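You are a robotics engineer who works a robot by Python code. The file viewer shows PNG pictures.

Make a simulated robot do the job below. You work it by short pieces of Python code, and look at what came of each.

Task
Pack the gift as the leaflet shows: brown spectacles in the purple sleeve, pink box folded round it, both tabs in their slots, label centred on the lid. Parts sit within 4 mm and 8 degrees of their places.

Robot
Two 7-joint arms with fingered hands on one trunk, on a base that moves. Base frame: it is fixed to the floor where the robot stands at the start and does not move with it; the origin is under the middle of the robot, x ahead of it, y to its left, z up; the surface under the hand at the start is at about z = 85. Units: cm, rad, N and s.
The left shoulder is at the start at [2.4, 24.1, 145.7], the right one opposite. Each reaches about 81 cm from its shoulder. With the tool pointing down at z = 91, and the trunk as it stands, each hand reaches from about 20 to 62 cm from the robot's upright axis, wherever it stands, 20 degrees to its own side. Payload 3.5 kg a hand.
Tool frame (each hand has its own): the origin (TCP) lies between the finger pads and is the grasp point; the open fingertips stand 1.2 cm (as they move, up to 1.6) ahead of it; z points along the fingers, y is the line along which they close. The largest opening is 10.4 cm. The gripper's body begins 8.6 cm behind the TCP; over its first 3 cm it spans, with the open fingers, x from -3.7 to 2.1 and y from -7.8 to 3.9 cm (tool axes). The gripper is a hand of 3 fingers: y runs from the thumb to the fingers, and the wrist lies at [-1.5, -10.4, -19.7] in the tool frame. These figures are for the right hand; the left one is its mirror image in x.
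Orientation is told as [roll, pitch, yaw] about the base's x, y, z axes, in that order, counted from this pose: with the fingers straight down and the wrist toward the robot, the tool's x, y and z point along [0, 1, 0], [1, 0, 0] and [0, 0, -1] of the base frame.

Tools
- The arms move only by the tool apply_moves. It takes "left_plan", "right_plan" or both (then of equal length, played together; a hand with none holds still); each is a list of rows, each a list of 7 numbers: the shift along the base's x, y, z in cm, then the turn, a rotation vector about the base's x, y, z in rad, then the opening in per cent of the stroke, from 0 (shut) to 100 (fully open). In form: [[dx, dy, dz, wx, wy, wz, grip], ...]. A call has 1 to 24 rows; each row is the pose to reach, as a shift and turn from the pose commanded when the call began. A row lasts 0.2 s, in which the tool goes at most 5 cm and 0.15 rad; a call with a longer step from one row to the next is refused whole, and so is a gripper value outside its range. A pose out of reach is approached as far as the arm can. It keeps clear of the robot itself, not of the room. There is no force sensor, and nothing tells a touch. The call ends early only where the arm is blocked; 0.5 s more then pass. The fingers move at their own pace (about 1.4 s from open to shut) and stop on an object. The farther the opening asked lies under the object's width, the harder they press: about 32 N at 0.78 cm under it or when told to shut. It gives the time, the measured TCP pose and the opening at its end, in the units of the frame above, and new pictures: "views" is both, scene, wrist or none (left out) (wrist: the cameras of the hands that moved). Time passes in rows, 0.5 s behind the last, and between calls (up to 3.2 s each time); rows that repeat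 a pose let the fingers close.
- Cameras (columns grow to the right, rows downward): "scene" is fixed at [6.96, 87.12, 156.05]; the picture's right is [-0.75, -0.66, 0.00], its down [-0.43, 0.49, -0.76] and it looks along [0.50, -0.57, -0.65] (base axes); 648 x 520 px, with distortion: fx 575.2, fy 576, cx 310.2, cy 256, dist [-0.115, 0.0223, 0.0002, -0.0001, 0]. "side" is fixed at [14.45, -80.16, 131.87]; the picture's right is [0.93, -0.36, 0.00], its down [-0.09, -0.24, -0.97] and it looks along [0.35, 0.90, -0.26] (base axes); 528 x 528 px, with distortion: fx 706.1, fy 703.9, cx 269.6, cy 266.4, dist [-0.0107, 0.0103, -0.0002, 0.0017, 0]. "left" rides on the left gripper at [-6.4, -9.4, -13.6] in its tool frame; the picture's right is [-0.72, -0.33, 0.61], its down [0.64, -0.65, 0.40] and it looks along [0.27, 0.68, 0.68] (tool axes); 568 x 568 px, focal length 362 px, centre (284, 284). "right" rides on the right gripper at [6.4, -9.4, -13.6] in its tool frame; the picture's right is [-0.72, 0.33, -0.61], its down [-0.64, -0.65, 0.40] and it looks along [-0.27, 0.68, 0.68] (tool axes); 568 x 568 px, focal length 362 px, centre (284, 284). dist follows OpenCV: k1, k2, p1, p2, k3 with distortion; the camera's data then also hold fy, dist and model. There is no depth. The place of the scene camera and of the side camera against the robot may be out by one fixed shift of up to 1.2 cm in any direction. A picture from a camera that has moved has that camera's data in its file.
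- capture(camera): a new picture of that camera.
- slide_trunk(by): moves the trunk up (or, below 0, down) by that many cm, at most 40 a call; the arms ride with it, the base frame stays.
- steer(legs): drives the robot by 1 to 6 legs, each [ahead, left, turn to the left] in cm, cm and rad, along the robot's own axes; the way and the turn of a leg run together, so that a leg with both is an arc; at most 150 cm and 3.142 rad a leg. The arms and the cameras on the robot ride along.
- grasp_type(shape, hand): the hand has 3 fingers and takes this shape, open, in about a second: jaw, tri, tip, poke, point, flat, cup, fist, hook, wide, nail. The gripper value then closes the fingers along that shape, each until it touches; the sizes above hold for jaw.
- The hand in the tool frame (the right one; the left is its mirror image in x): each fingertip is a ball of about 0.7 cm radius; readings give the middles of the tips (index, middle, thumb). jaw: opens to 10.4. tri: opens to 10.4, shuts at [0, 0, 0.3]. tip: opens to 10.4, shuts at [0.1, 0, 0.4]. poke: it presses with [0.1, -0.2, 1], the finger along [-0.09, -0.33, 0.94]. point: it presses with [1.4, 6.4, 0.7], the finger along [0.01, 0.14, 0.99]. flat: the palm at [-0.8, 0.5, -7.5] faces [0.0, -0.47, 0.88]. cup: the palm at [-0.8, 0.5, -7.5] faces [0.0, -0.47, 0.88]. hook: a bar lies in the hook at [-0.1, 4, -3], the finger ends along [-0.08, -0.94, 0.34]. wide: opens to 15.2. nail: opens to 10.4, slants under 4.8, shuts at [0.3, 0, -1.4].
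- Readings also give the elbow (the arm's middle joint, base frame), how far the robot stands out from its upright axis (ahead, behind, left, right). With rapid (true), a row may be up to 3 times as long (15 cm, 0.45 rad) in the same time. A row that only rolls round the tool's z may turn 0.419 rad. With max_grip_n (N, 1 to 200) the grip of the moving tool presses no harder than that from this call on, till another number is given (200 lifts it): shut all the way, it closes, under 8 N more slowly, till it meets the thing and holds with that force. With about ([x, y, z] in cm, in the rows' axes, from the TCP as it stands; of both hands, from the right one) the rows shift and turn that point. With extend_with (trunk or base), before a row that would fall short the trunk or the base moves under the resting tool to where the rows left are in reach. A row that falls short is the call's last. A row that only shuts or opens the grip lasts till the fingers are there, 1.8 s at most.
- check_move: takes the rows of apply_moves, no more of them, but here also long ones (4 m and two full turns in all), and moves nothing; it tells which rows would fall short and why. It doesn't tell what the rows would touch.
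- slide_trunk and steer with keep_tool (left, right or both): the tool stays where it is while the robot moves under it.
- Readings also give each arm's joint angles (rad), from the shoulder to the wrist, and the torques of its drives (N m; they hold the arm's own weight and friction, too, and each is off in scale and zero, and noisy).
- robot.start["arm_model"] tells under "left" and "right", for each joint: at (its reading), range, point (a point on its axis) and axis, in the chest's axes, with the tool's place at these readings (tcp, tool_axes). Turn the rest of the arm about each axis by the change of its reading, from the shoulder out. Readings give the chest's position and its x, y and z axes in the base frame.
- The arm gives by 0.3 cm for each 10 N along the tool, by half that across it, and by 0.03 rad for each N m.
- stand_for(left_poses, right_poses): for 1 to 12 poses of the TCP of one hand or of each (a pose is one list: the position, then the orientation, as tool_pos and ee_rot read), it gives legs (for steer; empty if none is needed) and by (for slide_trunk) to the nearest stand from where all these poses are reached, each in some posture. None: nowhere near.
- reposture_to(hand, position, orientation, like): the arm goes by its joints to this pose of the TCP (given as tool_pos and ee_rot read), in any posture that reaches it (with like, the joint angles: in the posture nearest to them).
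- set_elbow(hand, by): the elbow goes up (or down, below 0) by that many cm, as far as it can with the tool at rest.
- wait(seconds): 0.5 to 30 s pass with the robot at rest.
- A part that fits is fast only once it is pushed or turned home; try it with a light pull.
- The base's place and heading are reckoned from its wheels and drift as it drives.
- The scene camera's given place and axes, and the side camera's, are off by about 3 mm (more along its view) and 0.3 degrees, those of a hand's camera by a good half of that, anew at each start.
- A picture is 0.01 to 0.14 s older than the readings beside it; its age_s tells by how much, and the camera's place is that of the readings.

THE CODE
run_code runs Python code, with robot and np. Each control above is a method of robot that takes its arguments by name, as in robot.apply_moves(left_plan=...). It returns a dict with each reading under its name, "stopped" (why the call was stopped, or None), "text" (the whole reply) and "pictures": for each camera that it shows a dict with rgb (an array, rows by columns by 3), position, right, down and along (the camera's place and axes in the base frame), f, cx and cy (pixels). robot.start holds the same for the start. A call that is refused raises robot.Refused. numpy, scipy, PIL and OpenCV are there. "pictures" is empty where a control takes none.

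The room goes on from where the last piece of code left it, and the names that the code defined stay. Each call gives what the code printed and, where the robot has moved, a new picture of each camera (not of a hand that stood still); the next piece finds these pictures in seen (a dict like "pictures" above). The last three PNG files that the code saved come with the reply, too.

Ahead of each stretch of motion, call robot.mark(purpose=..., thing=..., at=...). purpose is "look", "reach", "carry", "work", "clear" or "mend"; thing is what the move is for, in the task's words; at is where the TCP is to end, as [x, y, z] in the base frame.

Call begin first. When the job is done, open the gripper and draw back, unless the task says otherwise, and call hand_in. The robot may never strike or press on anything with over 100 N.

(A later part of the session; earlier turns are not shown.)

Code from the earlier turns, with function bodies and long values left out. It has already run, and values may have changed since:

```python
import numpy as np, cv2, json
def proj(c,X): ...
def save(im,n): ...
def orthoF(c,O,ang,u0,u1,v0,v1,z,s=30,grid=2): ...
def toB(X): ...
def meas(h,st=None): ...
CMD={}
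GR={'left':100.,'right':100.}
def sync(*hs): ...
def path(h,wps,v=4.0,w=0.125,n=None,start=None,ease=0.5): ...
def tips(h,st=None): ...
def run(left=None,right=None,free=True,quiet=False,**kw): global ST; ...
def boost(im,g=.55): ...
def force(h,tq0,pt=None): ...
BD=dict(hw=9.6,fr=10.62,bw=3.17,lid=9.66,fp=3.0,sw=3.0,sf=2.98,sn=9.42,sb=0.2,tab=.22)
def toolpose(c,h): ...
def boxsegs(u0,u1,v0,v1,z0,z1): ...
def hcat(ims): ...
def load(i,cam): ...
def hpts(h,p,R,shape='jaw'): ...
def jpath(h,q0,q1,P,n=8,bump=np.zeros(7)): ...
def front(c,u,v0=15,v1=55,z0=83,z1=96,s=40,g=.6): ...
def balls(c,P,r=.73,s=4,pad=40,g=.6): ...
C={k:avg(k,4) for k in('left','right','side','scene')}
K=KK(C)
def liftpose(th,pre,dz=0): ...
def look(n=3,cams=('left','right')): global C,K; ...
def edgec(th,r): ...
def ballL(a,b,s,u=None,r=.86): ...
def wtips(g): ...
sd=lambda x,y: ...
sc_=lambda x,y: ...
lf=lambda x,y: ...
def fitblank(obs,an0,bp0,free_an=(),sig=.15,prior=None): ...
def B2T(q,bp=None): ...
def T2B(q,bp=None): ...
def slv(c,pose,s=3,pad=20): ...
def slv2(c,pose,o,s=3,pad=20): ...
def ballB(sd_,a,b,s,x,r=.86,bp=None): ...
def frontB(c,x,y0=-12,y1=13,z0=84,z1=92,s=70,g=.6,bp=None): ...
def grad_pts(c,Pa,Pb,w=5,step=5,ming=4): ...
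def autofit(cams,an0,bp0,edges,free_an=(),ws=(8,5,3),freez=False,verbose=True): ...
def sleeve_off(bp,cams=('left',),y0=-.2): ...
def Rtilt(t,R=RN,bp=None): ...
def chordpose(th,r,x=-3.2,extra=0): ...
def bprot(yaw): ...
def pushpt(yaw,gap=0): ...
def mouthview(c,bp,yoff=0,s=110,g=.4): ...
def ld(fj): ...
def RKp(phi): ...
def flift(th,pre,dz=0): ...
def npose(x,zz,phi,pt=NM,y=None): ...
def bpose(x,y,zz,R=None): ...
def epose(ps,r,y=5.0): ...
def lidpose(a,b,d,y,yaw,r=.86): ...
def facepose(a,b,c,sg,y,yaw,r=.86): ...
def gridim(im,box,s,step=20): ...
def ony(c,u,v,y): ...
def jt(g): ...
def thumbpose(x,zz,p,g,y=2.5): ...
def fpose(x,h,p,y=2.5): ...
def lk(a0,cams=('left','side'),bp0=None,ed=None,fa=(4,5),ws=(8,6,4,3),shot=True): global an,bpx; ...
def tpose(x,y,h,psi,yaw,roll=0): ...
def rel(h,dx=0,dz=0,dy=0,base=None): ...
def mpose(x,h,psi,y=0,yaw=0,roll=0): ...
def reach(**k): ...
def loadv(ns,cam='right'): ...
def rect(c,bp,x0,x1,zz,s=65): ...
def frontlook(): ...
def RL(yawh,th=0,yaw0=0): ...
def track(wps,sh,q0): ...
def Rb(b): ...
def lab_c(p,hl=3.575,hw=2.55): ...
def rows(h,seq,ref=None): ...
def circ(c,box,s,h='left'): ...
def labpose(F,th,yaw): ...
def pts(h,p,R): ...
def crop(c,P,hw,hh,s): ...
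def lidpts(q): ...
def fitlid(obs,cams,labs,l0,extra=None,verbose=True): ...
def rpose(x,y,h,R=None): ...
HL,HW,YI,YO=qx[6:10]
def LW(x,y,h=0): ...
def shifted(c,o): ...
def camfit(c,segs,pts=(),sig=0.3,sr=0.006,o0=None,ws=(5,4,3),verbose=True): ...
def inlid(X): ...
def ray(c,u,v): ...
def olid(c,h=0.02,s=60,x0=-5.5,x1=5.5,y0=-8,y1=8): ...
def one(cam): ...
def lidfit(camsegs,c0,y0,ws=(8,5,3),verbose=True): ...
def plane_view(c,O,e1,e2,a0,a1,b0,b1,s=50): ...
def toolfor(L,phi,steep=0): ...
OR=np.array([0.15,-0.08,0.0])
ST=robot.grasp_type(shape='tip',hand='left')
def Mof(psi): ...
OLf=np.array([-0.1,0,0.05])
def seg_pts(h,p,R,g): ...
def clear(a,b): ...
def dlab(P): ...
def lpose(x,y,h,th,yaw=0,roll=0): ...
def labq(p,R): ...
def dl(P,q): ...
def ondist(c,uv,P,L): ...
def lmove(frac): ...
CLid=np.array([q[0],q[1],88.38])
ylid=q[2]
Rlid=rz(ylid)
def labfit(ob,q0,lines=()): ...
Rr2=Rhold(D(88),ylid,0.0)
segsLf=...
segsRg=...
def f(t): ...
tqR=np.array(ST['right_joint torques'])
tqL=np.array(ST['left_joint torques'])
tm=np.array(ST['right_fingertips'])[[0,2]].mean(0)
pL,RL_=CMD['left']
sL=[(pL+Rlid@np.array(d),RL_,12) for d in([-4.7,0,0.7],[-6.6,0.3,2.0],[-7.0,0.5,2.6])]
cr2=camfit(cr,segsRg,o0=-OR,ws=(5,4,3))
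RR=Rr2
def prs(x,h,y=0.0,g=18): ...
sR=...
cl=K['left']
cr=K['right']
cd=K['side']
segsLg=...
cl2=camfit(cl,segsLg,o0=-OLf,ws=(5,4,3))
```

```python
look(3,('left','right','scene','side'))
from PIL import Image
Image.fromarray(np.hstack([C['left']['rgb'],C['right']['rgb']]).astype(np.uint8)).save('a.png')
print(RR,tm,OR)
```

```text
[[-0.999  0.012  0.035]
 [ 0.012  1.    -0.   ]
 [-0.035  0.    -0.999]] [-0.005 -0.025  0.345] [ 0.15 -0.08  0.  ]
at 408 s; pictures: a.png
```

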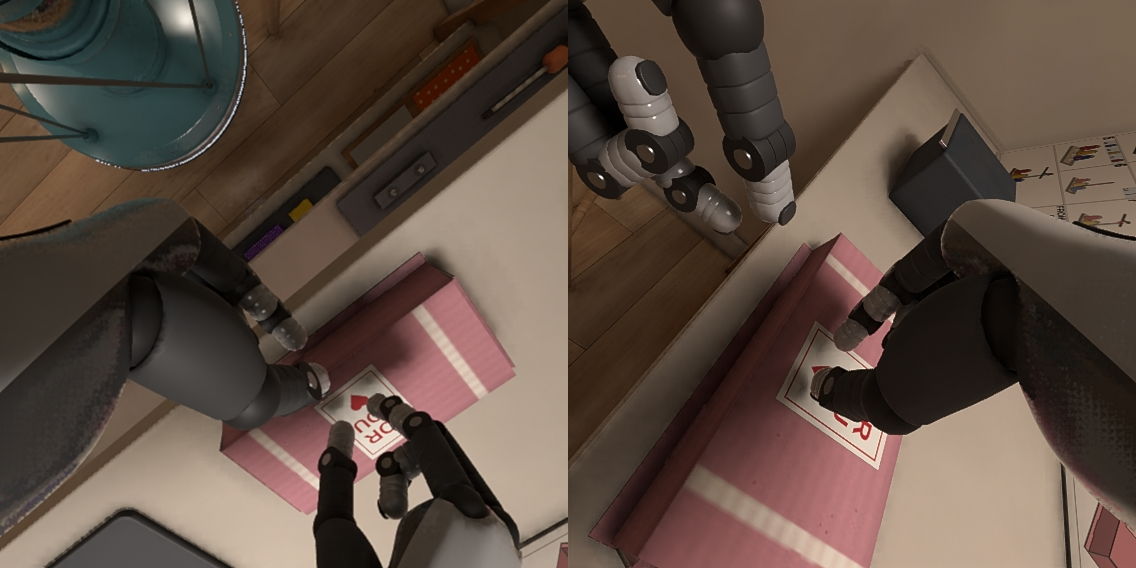

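```python
print(inlid(tips('right')).round(2) if True else '')
seq=[prs(-2.2,1.7,0,4),prs(-2.2,1.2,0,3),prs(-2.2,0.8,0,3),prs(-2.2,0.45,0,3),prs(-2.2,0.25,0,3),prs(-2.2,0.25,0,3)]
robot.mark(purpose='work',thing='label',at=toB(seq[-1][0]).tolist())
tq0=np.array(ST['right_joint torques'])
run(right=seq,free=False)
print(force('right',tq0), inlid(tips('right')).round(2))
```

```text
[[-2.06  1.04  2.21]
 [-1.25 -0.47  7.35]
 [-1.99 -1.53  2.29]]
right tcp [56.67 29.61 89.6 ] rpy [-0.036 -0.009  1.555] err [-0.08  0.14  0.63] [ 0.009 -0.001 -0.004] w 0.18 tip
   tips [[56.52, 30.34, 89.12], [57.32, 29.1, 94.34], [56.71, 28.75, 89.32]] tool [[0.18, 0.72, 0.48], [-0.83, -0.46, -4.72], [-0.04, -0.87, 0.27]]
   q [1.457, 0.389, -1.916, 1.531, 1.752, -0.548, -0.609] tq [8.89, 0.24, 1.25, 0.84, -0.29, -0.48, -0.01] elbow [ 46.  -3. 121.]
t 409.9 chest [ 15.5  29.6 127.7] stopped None
[ -0.2   1.5 -13.4] [[-2.3   0.56  0.74]
 [-1.49 -0.67  5.96]
 [-2.1  -1.03  0.94]]
at 410 s; pictures: scene, right, side
```

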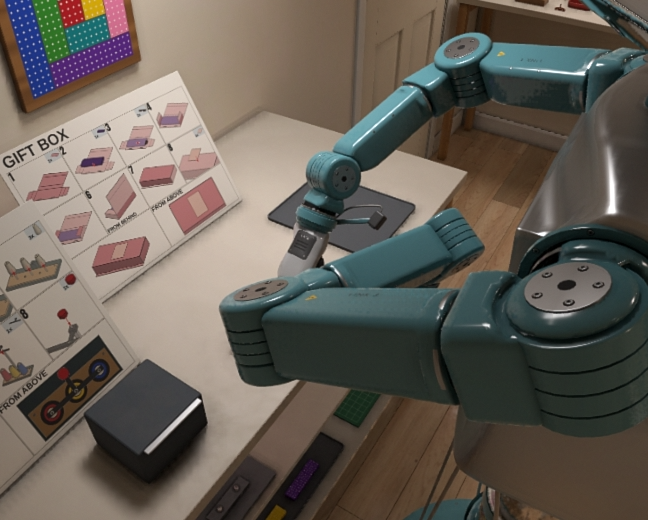

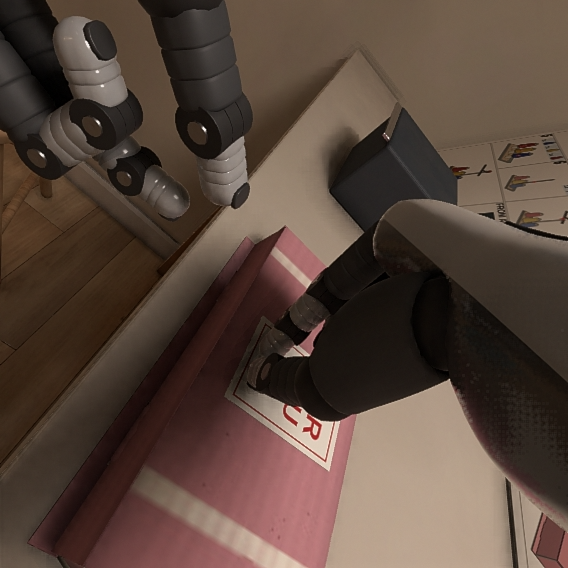

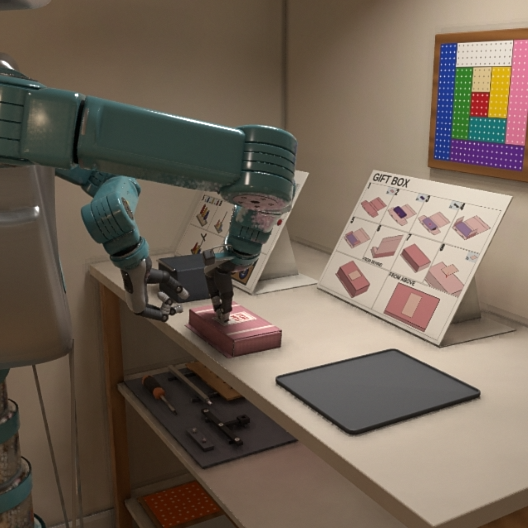

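```python
seq=[prs(-2.2,1.0,0.05,3),prs(-1.9,1.7,0.1,3),prs(-0.9,1.9,0.15,3),prs(0.0,1.7,0.2,3),prs(0.2,1.2,0.2,3),prs(0.2,0.75,0.2,3),prs(0.2,0.35,0.2,3),prs(0.2,0.15,0.2,3),prs(0.2,0.15,0.2,3)]
robot.mark(purpose='work',thing='label',at=toB(seq[-1][0]).tolist())
run(right=seq,free=False)
print(force('right',tq0), inlid(tips('right')).round(2))
```

```text
right tcp [58.99 29.87 89.65] rpy [-0.036 -0.007  1.554] err [-0.16  0.26  0.78] [ 0.007 -0.001 -0.005] w 0.22 tip
   tips [[58.99, 30.75, 89.2], [59.7, 29.46, 94.36], [58.95, 28.91, 89.36]] tool [[0.03, 0.88, 0.46], [-0.89, -0.37, -4.68], [0.03, -0.96, 0.28]]
   q [1.417, 0.358, -1.843, 1.407, 1.819, -0.62, -0.73] tq [8.02, -0.03, 0.53, 0.08, -0.48, -0.47, -0.01] elbow [ 46.  -3. 120.]
t 412.2 chest [ 15.4  29.6 127.7] stopped None
[  0.6   2.2 -15.8] [[ 0.16  1.    0.82]
 [ 0.89 -0.29  5.98]
 [ 0.14 -0.84  0.98]]
at 412 s; pictures: scene, right, side
```

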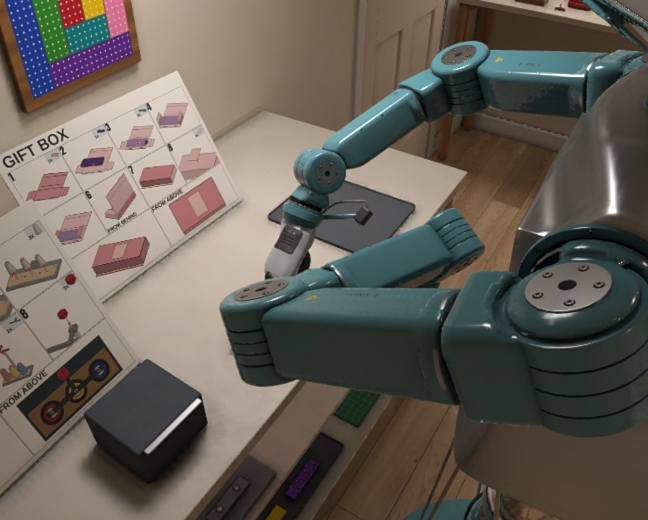

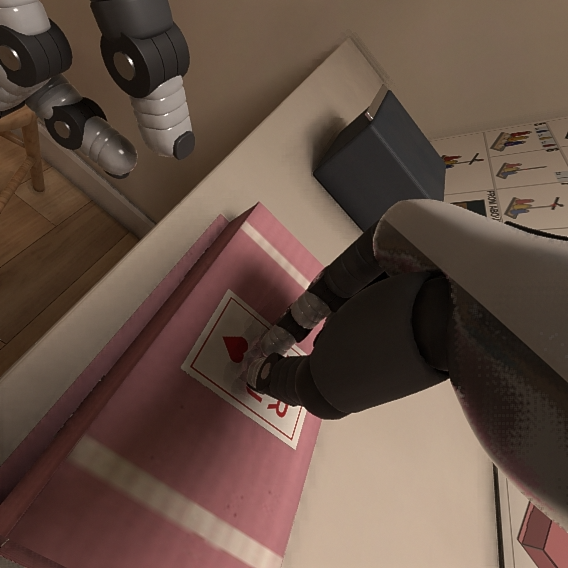

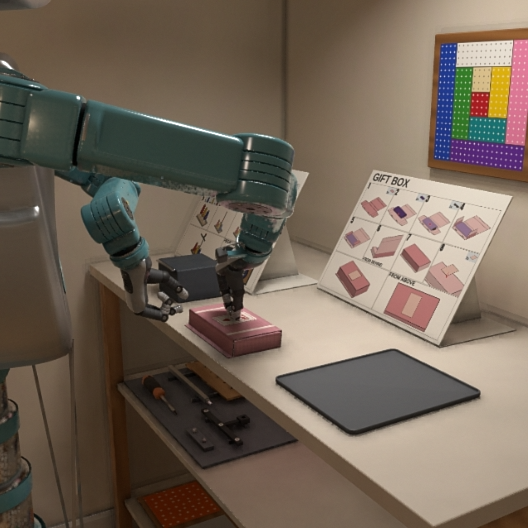

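```python
seq=[prs(0.2,1.0,0.15,3),prs(0.5,1.7,0.1,3),prs(1.5,1.9,0.1,3),prs(2.35,1.7,0.1,3),prs(2.55,1.2,0.1,3),prs(2.55,0.75,0.1,3),prs(2.55,0.4,0.1,3),prs(2.55,0.25,0.1,3),prs(2.55,0.25,0.1,3)]
robot.mark(purpose='work',thing='label',at=toB(seq[-1][0]).tolist())
run(right=seq,free=False)
print(force('right',tq0), inlid(tips('right')).round(2))
look(3,('left','right'))
Image.fromarray(np.hstack([C['left']['rgb'],C['right']['rgb']]).astype(np.uint8)).save('a.png')
```

```text
right tcp [61.37 29.84 89.65] rpy [-0.036 -0.008  1.556] err [-0.13  0.32  0.68] [ 0.008 -0.001 -0.003] w 0.35 tip
   tips [[61.37, 30.73, 89.2], [62.08, 29.43, 94.36], [61.23, 28.9, 89.32]] tool [[0.03, 0.88, 0.46], [-0.89, -0.37, -4.68], [0.14, -0.95, 0.32]]
   q [1.393, 0.316, -1.794, 1.274, 1.901, -0.681, -0.855] tq [9.6, 0.84, 2.02, -0.92, -0.55, -0.17, -0.2] elbow [ 46.  -1. 119.]
t 414.1 chest [ 15.4  29.6 127.8] stopped None
[  1.9   0.5 -12.1] [[ 2.54  1.    0.82]
 [ 3.27 -0.29  5.98]
 [ 2.42 -0.83  0.94]]
at 414 s; pictures: scene, right, side, a.png
```

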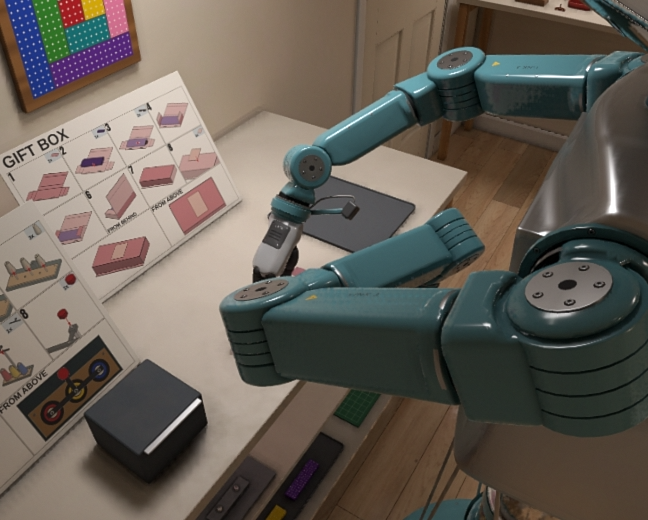

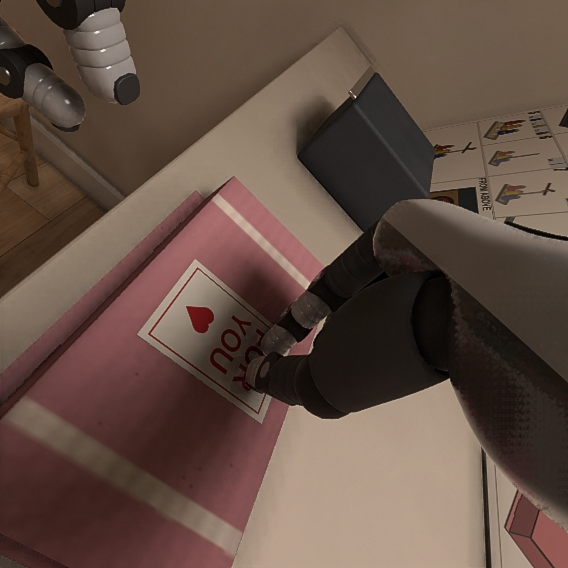

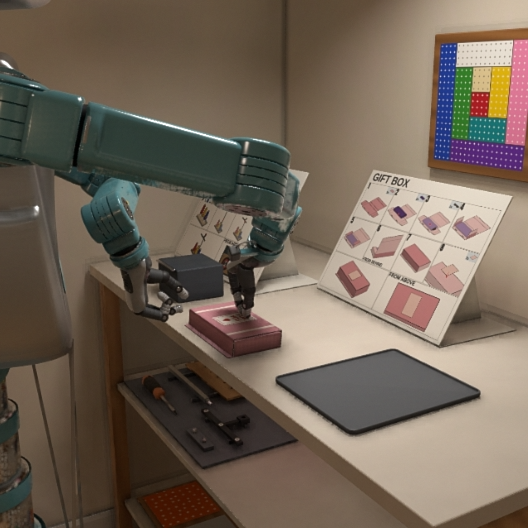

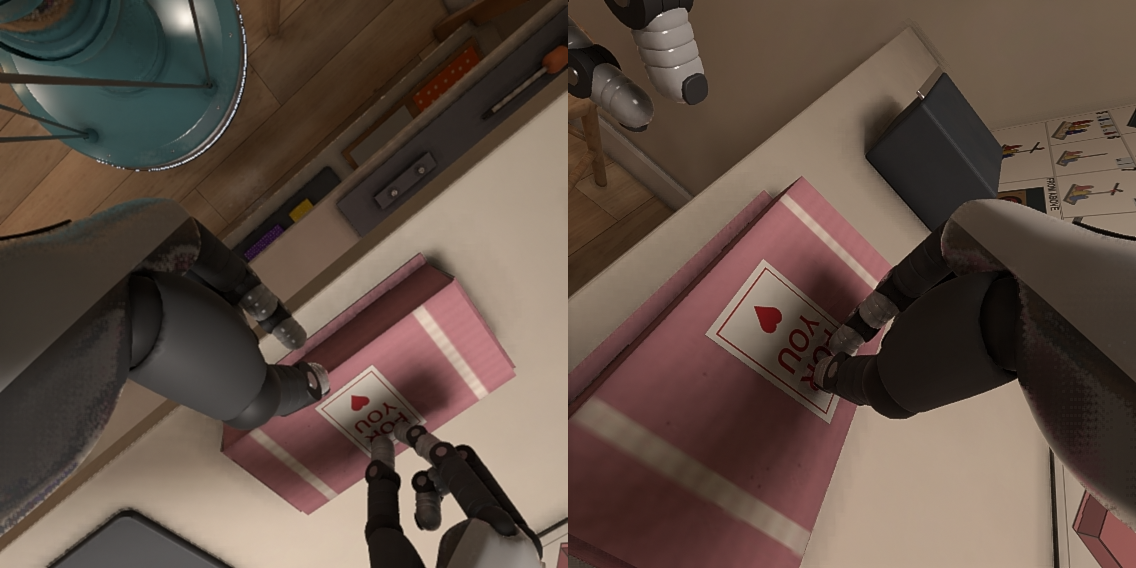

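```python
p0=prs(2.55,1.1,0.1,3); p1=prs(2.5,2.2,0.1,3)
goalR=np.array([60.0,18.0,101.0])
seq=[p0,p1]+path('right',[(p1[0]+[-0.2,-1.5,4.5],RR,35),(goalR,RR,100)],v=3.0,start=p1,ease=0.3)
print(len(seq),[clear(CMD['left'],(s[0],s[1])) for s in seq[::2]])
print(reach(right=seq))
```

```text
Traceback (most recent call last):
  File "code278", line 4, in <module>
    print(len(seq),[clear(CMD['left'],(s[0],s[1])) for s in seq[::2]])
                    ~~~~~^^^^^^^^^^^^^^^^^^^^^^^^^
  File "code243", line 14, in clear
    A,ra=seg_pts('left',*a); B,rb=seg_pts('right',*b); d=np.linalg.norm(A[:,None]-B[None],axis=2)-ra[:,None]-rb[None]
         ~~~~~~~^^^^^^^^^^^
TypeError: seg_pts() missing 1 required positional argument: 'g'
at 414 s; pictures: none, as the robot has not moved
```

```python
print(len(seq),[clear((*CMD['left'],GR['left']),s) for s in seq[::2]])
print(reach(right=seq))
```

```text
8 [(9.7, 6, 10), (10.4, 6, 1), (10.6, 6, 0), (11.8, 6, 0)]
True
at 414 s; pictures: scene, side
```

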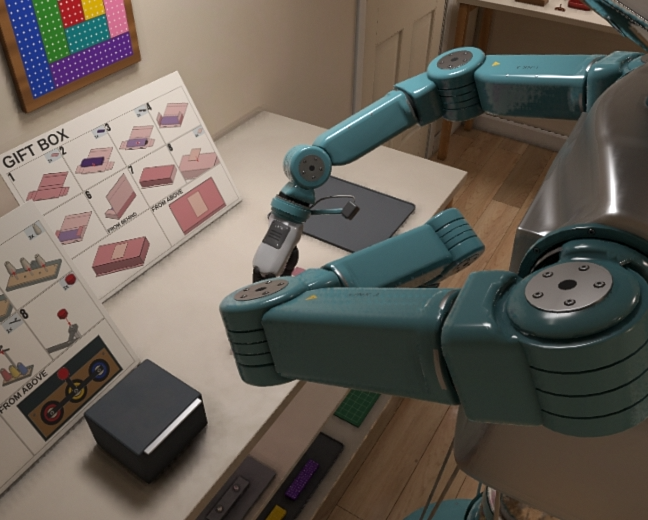

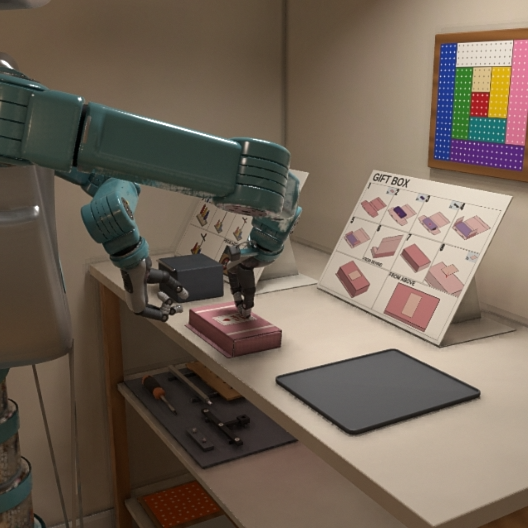

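```python
robot.mark(purpose='clear',thing='label',at=toB(goalR).tolist())
run(right=seq)
look(5,('left','right','scene','side'))
cL=camfit(K['left'],segsLf,o0=OLf)
print(segsLf,segsRg)
save(olid(cL,x0=-6,x1=6,y0=-11,y1=11,s=50),'a.png')
save(olid(K['right'],x0=-6,x1=6,y0=-11,y1=11,s=50),'b.png')
Image.fromarray(np.hstack([C['left']['rgb'],C['right']['rgb']]).astype(np.uint8)).save('c.png')
```

```text
right tcp [ 59.95  18.17 101.05] rpy [-0.035 -0.006  1.558] err [-0.05  0.17  0.05] [ 0.006 -0.    -0.001] w 7.08 tip
   tips [[60.06, 22.49, 100.69], [60.67, 17.76, 105.76], [59.9, 13.95, 100.66]] tool [[-0.04, 4.32, 0.39], [-0.89, -0.37, -4.68], [0.01, -4.22, 0.36]]
   q [1.611, 0.733, -1.737, 1.656, 1.979, -0.867, -0.848] tq [12.89, -0.29, 6.76, -0.05, 0.44, 0.25, 0.06] elbow [ 42. -13. 126.]
t 416.2 chest [ 15.7  29.7 127.6] stopped None
[ 0.093  0.224  0.269 -0.005  0.011  0.003] [(12, -0.12), (12, -0.06), (12, -0.1), (12, 0.17), (12, 0.2), (12, -0.05), (12, -0.05), (12, -0.01), (12, 0.06), (12, -0.4), (12, 0.18)]
[((np.float64(-4.803230776704), 2), (np.float64(-4.803230776704), 6)), ((np.float64(-4.803230776704), 7.6), (np.float64(-4.803230776704), 9.4)), ((-4.3, np.float64(6.501926233417752)), (4.3, np.float64(6.501926233417752))), ((-4.3, np.float64(7.3384190011961685)), (4.3, np.float64(7.3384190011961685))), ((np.float64(4.803230776704), 3.7), (np.float64(4.803230776704), 6)), ((np.float64(4.803230776704), 7.6), (np.float64(4.803230776704), 9.3)), ((np.float64(4.803230776704), -9.3), (np.float64(4.803230776704), -7.6)), ((np.float64(4.803230776704), -6.3), (np.float64(4.803230776704), -4.5)), ((0.5, np.float64(-6.501926233417752)), (4.5, np.float64(-6.501926233417752))), ((1, np.float64(-7.3384190011961685)), (4.5, np.float64(-7.3384190011961685))), ((np.float64(4.803230776704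), -1.3), (np.float64(4.803230776704), 1.3))] [((np.float64(4.803230776704), -8.5), (np.float64(4.803230776704), -3.5)), ((-4, np.float64(-6.501926233417752)), (4.3, np.float64(-6.501926233417752))), ((-3.5, np.float64(-7.3384190011961685)), (4.3, np.float64(-7.3384190011961685))), ((np.float64(-4.803230776704), -6), (np.float64(-4.803230776704), -2.5)), ((-1, np.float64(9.62119256792388)), (0.8, np.float64(9.62119256792388))), ((-0.6, np.float64(6.501926233417752)), (0.6, np.float64(6.501926233417752))), ((-0.6, np.float64(7.3384190011961685)), (0.6, np.float64(7.3384190011961685)))]
at 423 s; pictures: scene, right, side, a.png, b.png, c.png
```

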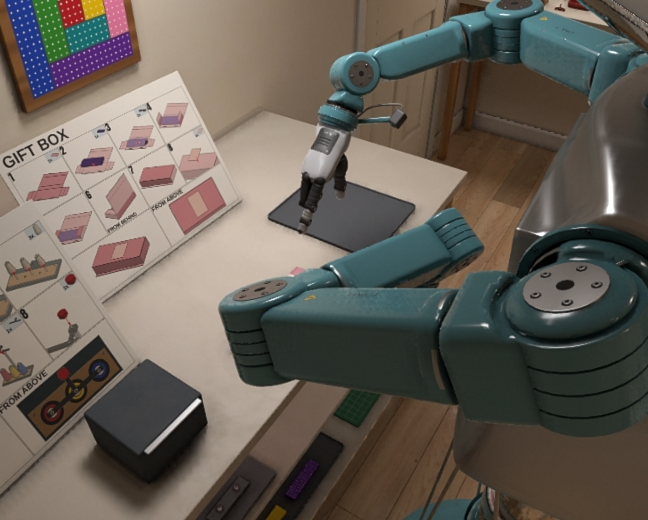

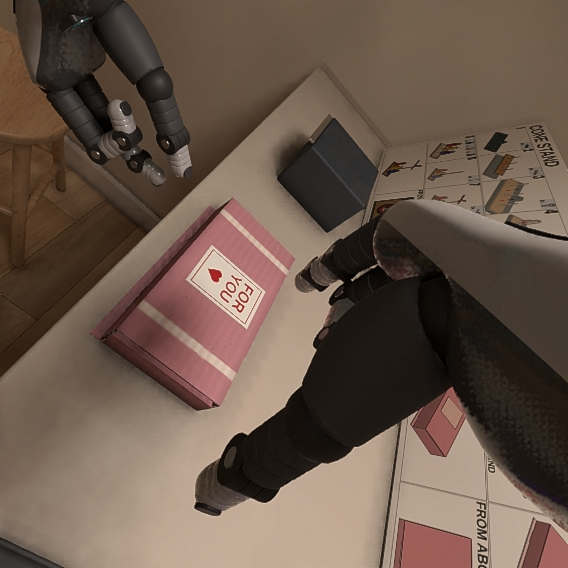

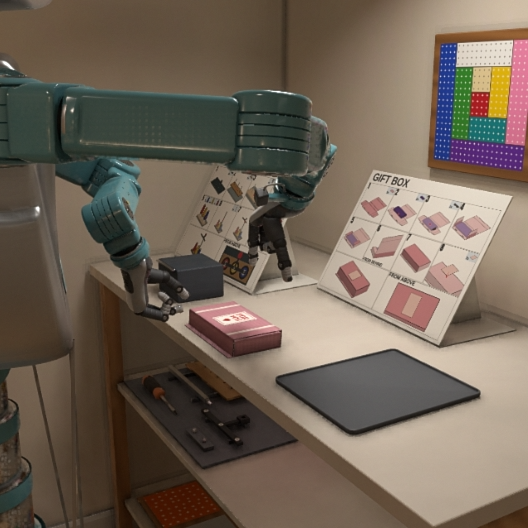

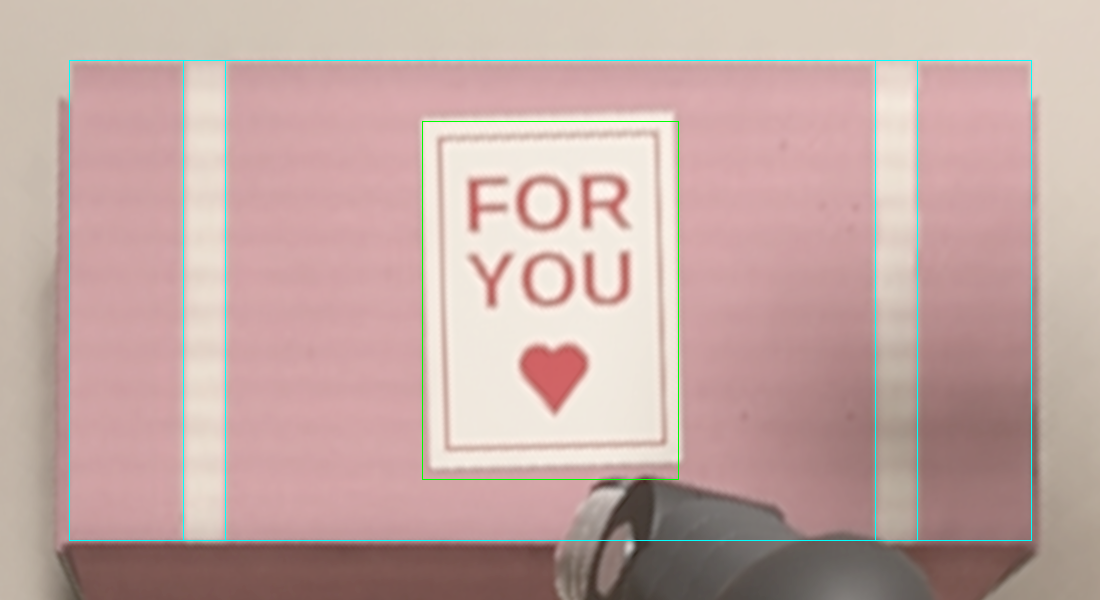

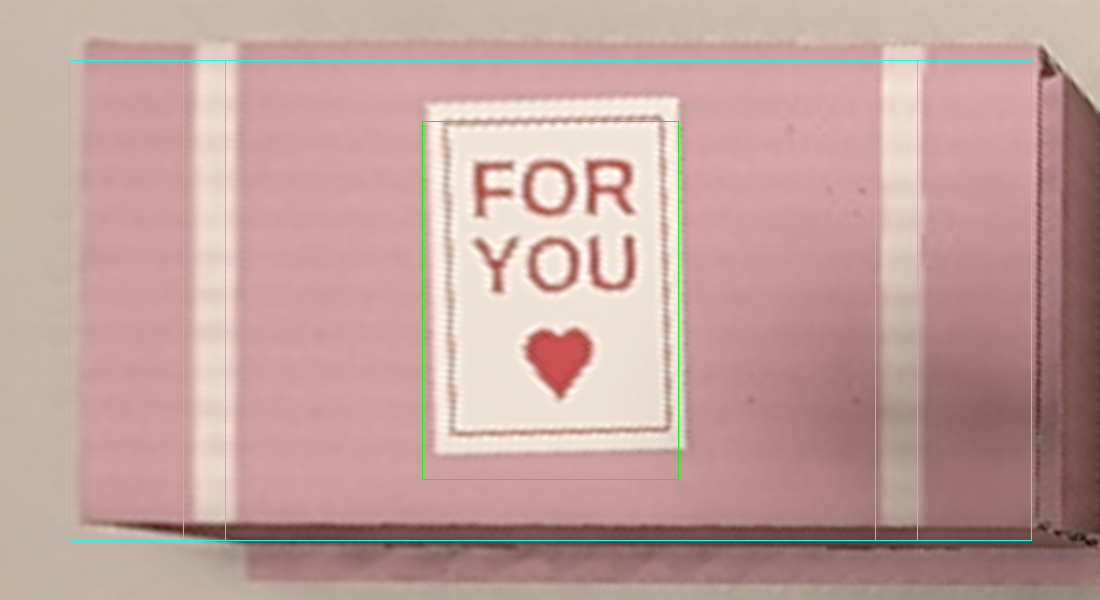

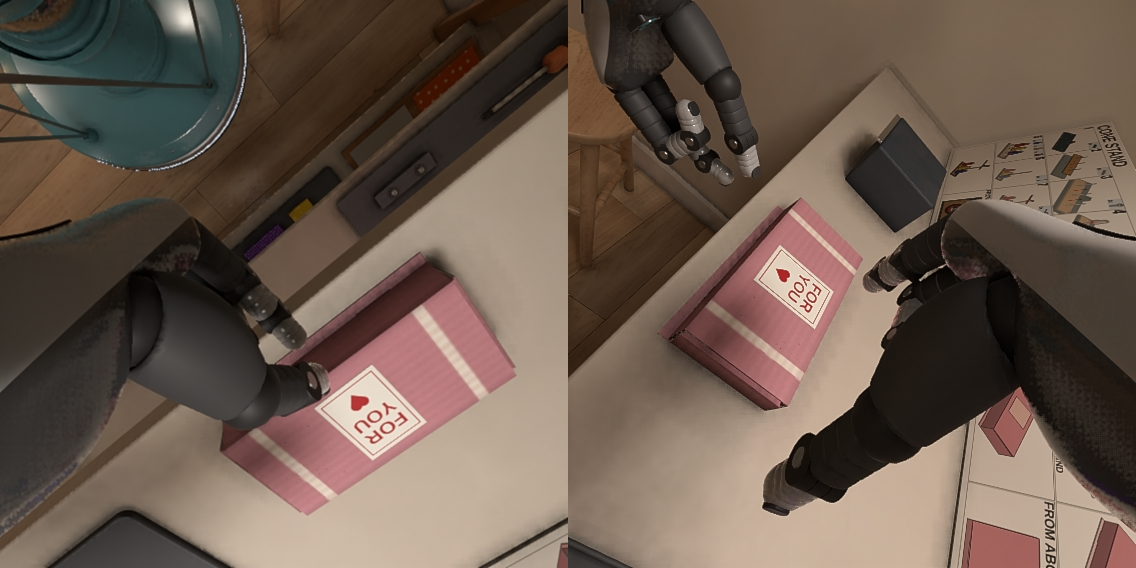

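```python
def zoom(c,P,hw,hh,s):
    p=proj(c,np.array(P,float)[None])[0]; H,W=c['rgb'].shape[:2]
    x=int(np.clip(p[0],hw,W-hw)); y=int(np.clip(p[1],hh,H-hh))
    return np.ascontiguousarray(boost(cv2.resize(c['rgb'][y-hh:y+hh,x-hw:x+hw],None,fx=s,fy=s,interpolation=cv2.INTER_CUBIC),.6))
save(zoom(K['right'],LW(0,-2,-1),125,125,4.5),'a.png')
save(zoom(K['left'],LW(-1,0,-1),165,145,3.5),'b.png')
save(zoom(K['side'],LW(0,0,-1),65,45,9),'c.png')
```

```text
at 423 s; pictures: a.png, b.png, c.png
```

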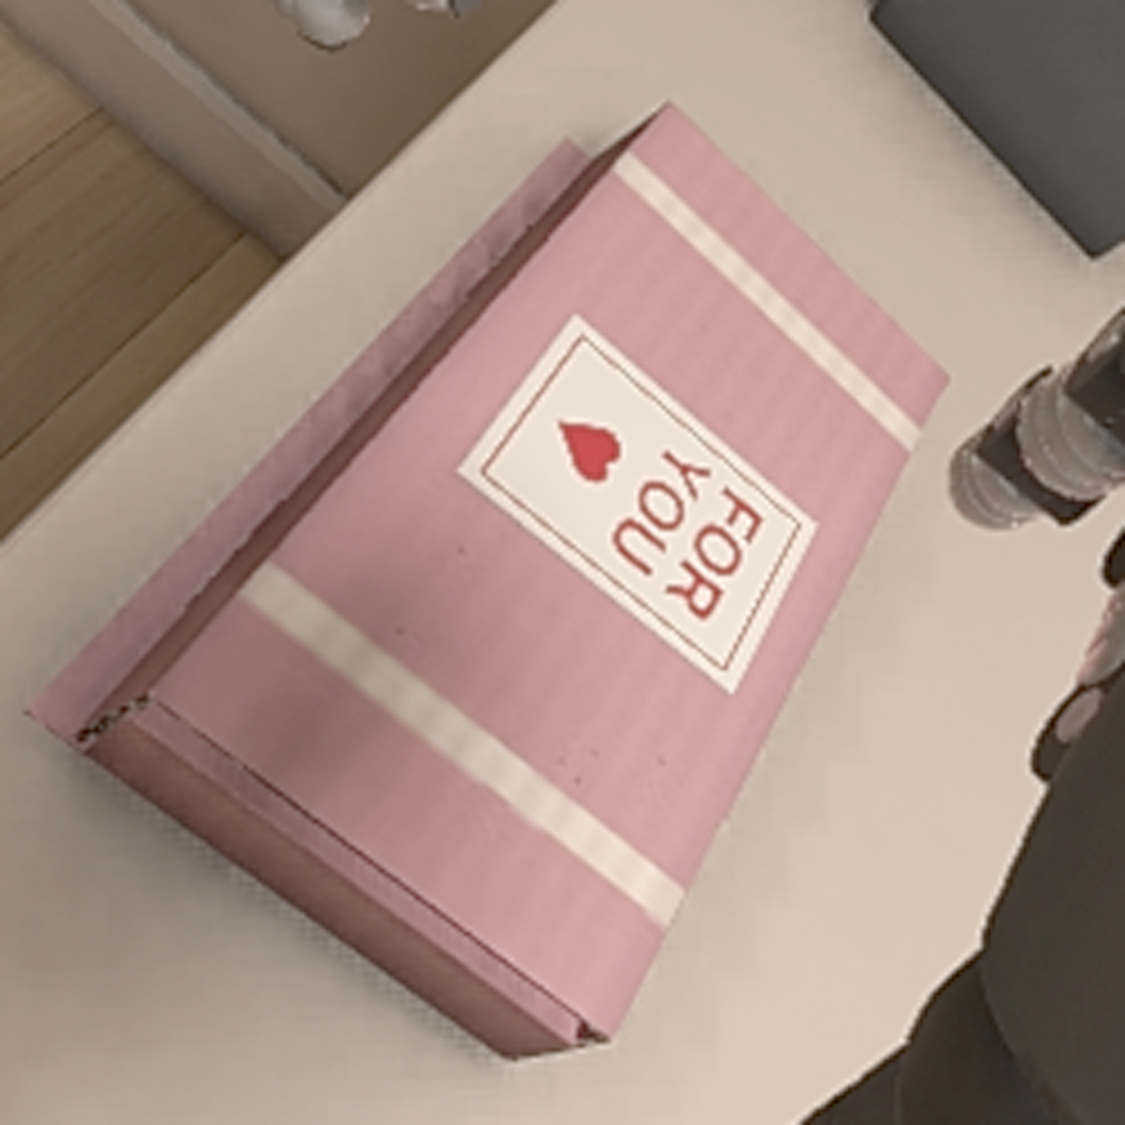

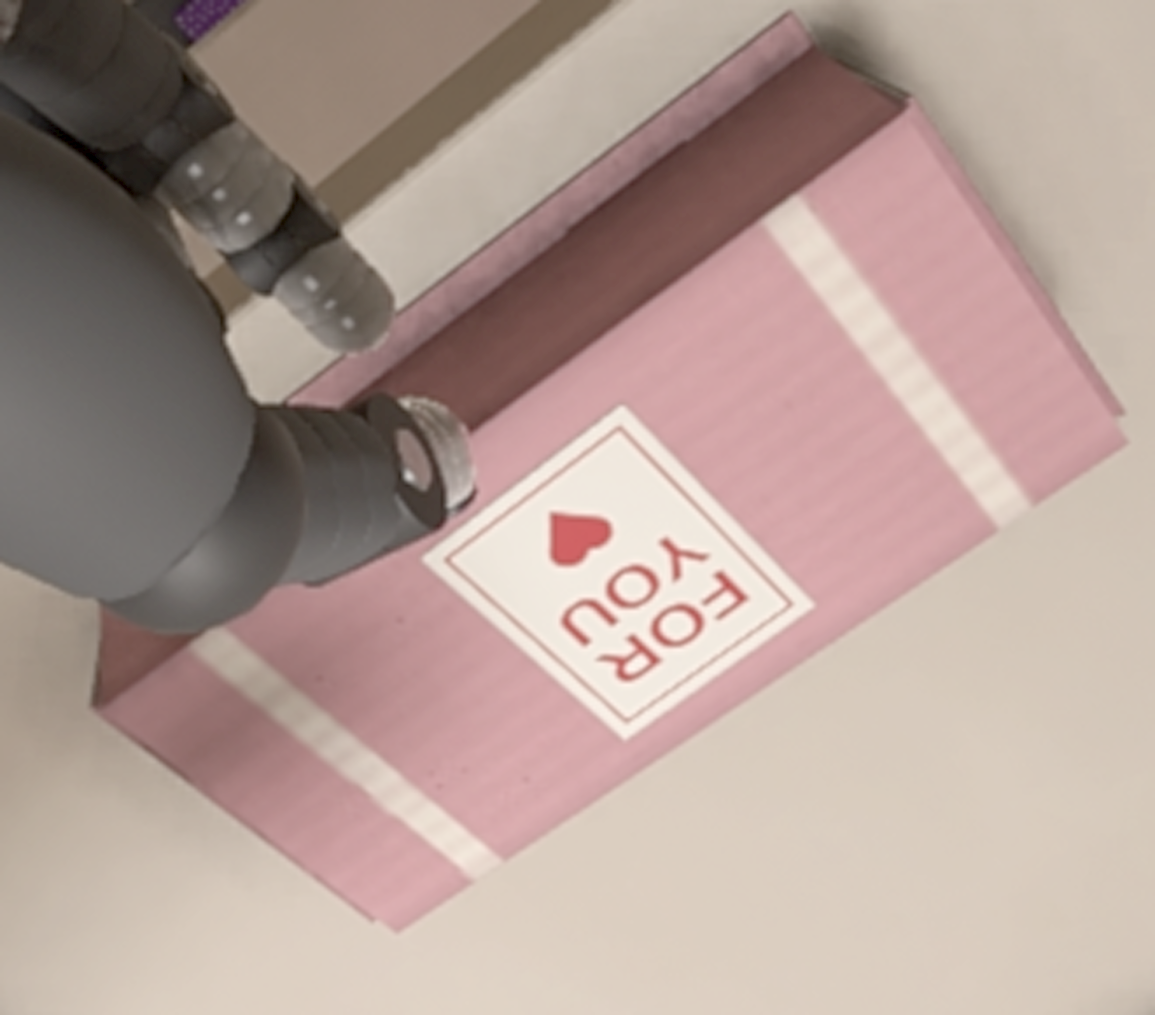

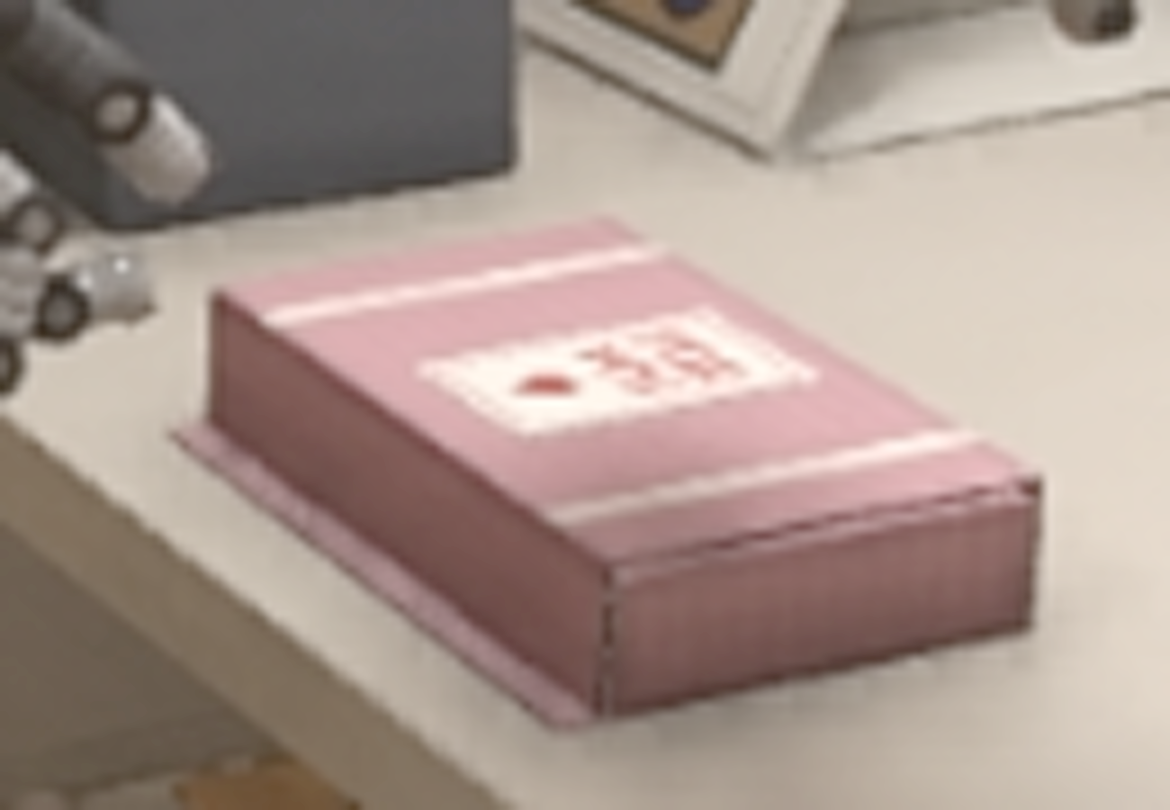

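```python
print(BD)
segsAll=[((HL,-9.3),(HL,-7.6)),((HL,-6.2),(HL,6.2)),((HL,7.6),(HL,9.3)),((-HL,-6),(-HL,6)),((-4.3,YI),(4.3,YI)),((-4.3,YO),(4.3,YO)),((-4.3,-YI),(4.3,-YI)),((-4.3,-YO),(4.3,-YO))]
cR=camfit(K['right'],segsAll,ws=(6,4,3))
segsL2=[((HL,-9.3),(HL,-7.6)),((HL,-6.2),(HL,6.2)),((HL,7.6),(HL,9.3)),((-HL,0),(-HL,6)),((-HL,7.6),(-HL,9.3)),((-4.3,YI),(4.3,YI)),((-4.3,YO),(4.3,YO)),((-4.3,-YI),(4.3,-YI)),((-4.3,-YO),(4.3,-YO))]
cL=camfit(K['left'],segsL2,o0=OLf)
print(inlid(cL['position'][None]),inlid(cR['position'][None]))
hwall=84.97+0.05+BD['sw']-CLid[2]; print(hwall)
def strip(c,h,y0,y1,s=150):
    im=orthoF(c,CLid,ylid,-5.5,5.5,y0,y1,CLid[2]+h,s=s,grid=0); im=np.ascontiguousarray(boost(im,.6))
    for y in np.arange(-11,11.01,0.2):
        if y0<y<y1:
            x=int(round((y1-y)*s)); cv2.line(im,(x,0),(x,25),(0,0,255),1); cv2.putText(im,'%.1f'%abs(y),(x-12,40+14*(int(round(y*5))%2)),0,.4,(0,0,0),1)
    for y in(HW,-HW):
        x=int(round((y1-y)*s)); 
        for yy in range(60,im.shape[0],20): cv2.line(im,(x,yy),(x,yy+4),(0,255,255),1)
    return im
save(np.hstack([strip(cL,hwall,8.8,10.8,100),strip(cL,hwall,-10.8,-8.8,100),strip(cR,hwall,-10.8,-8.8,100),strip(cR,84.97+.05-CLid[2],-10.8,-8.8,100)]),'a.png')
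```

```text
{'hw': 9.6, 'fr': 10.62, 'bw': 3.17, 'lid': 9.66, 'fp': 3.0, 'sw': 3.0, 'sf': 2.98, 'sn': 9.42, 'sb': 0.2, 'tab': 0.22}
[-0.125 -0.08  -0.23   0.009  0.005  0.005] [(12, -0.05), (12, 0.3), (12, -0.08), (12, -0.24), (12, 0.08), (12, 0.19), (12, 0.23), (12, -0.31)]
[ 0.085  0.219  0.235 -0.004  0.009  0.003] [(12, -0.02), (12, 0.25), (12, 0.04), (12, -0.17), (12, -0.03), (12, -0.1), (12, 0.17), (12, 0.19), (12, -0.22)]
[[-18.946   5.261  19.735]] [[ -5.813 -21.345  25.465]]
-0.35999999999999943
at 423 s; pictures: a.png
```

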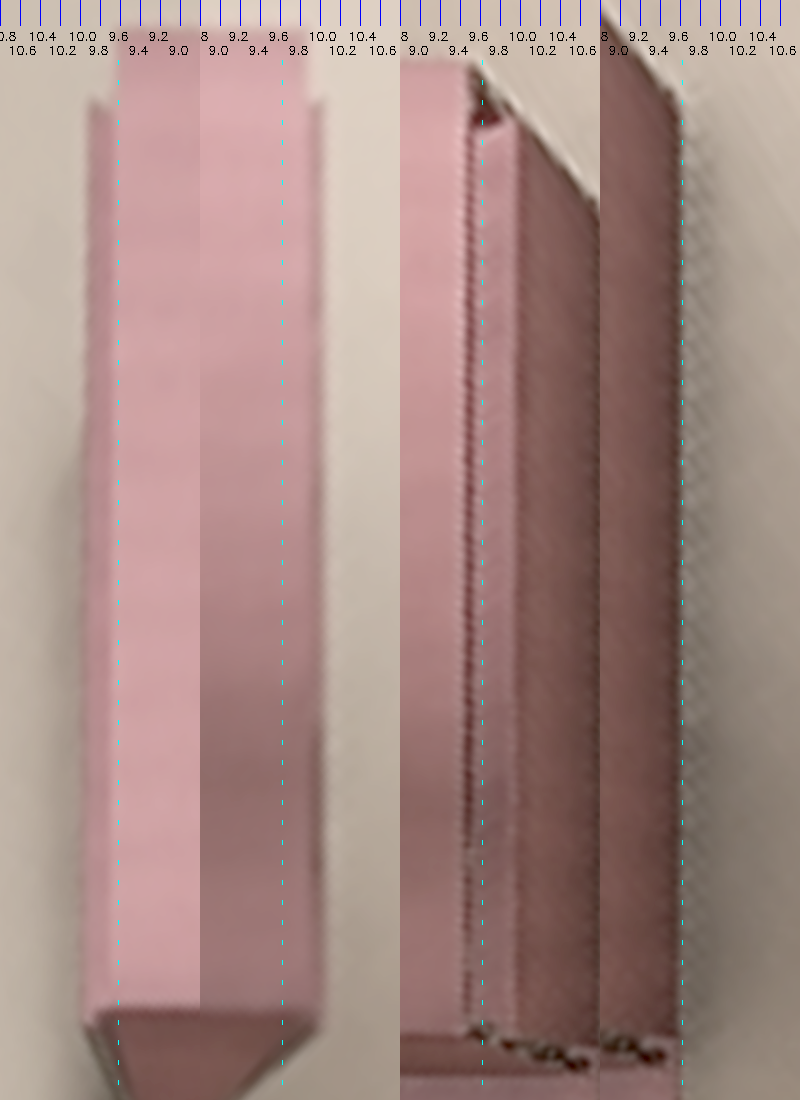

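```python
look(12,('left','right','side'))
cR=camfit(K['right'],segsAll,ws=(6,4,3)); cL=camfit(K['left'],segsL2,o0=OLf)
def plane_img(c,O,ex,ey,a0,a1,b0,b1,s):
    A,B=np.meshgrid(np.arange(a0,a1,1/s),np.arange(b1,b0,-1/s))
    P=O+A[...,None]*ex+B[...,None]*ey
    uv=proj(c,P.reshape(-1,3)).reshape(*A.shape,2).astype(np.float32)
    return np.ascontiguousarray(boost(cv2.remap(c['rgb'],uv[...,0],uv[...,1],cv2.INTER_CUBIC),.5))
ez=np.array([0,0,1.]); ey=Rlid[:,1]; ex=Rlid[:,0]
def fr(c,x,y0,y1,s=130):
    im=plane_img(c,LW(x,0,0),-ey,ez,-y1,-y0,-4.0,0.6,s)
    for y in np.arange(-11,11.01,0.2):
        if y0<y<y1:
            X=int(round((y1-y)*s)); cv2.line(im,(X,0),(X,15),(0,0,255),1); cv2.putText(im,'%.1f'%abs(y),(X-12,30+14*(int(round(y*5))%2)),0,.4,(0,0,0),1)
    for y in(HW,-HW):
        X=int(round((y1-y)*s))
        for yy in range(60,im.shape[0],20): cv2.line(im,(X,yy),(X,yy+3),(0,255,255),1)
    for h in(0,-3.41):
        Y=int(round((0.6-h)*s))
        for xx in range(0,im.shape[1],20): cv2.line(im,(xx,Y),(xx+3,Y),(0,255,255),1)
    return im
save(np.hstack([fr(cL,-4.67,8.4,10.8),fr(cL,-4.67,-10.8,-8.4),fr(cR,4.55,-10.8,-8.4)]),'a.png')
save(zoom(K['left'],LW(-4.8,9.6,-1.5),35,35,14),'b.png')
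save(zoom(K['right'],LW(4.8,-9.6,-1.5),30,30,16),'c.png')
```

```text
[-0.128 -0.077 -0.219  0.009  0.005  0.005] [(12, -0.01), (11, 0.09), (12, -0.04), (12, -0.24), (12, 0.08), (12, 0.19), (12, 0.23), (12, -0.31)]
[ 0.08   0.206  0.246 -0.004  0.009  0.003] [(12, -0.01), (12, 0.24), (12, 0.05), (12, -0.16), (12, -0.02), (12, -0.11), (12, 0.17), (12, 0.2), (12, -0.23)]
at 436 s; pictures: a.png, b.png, c.png
```

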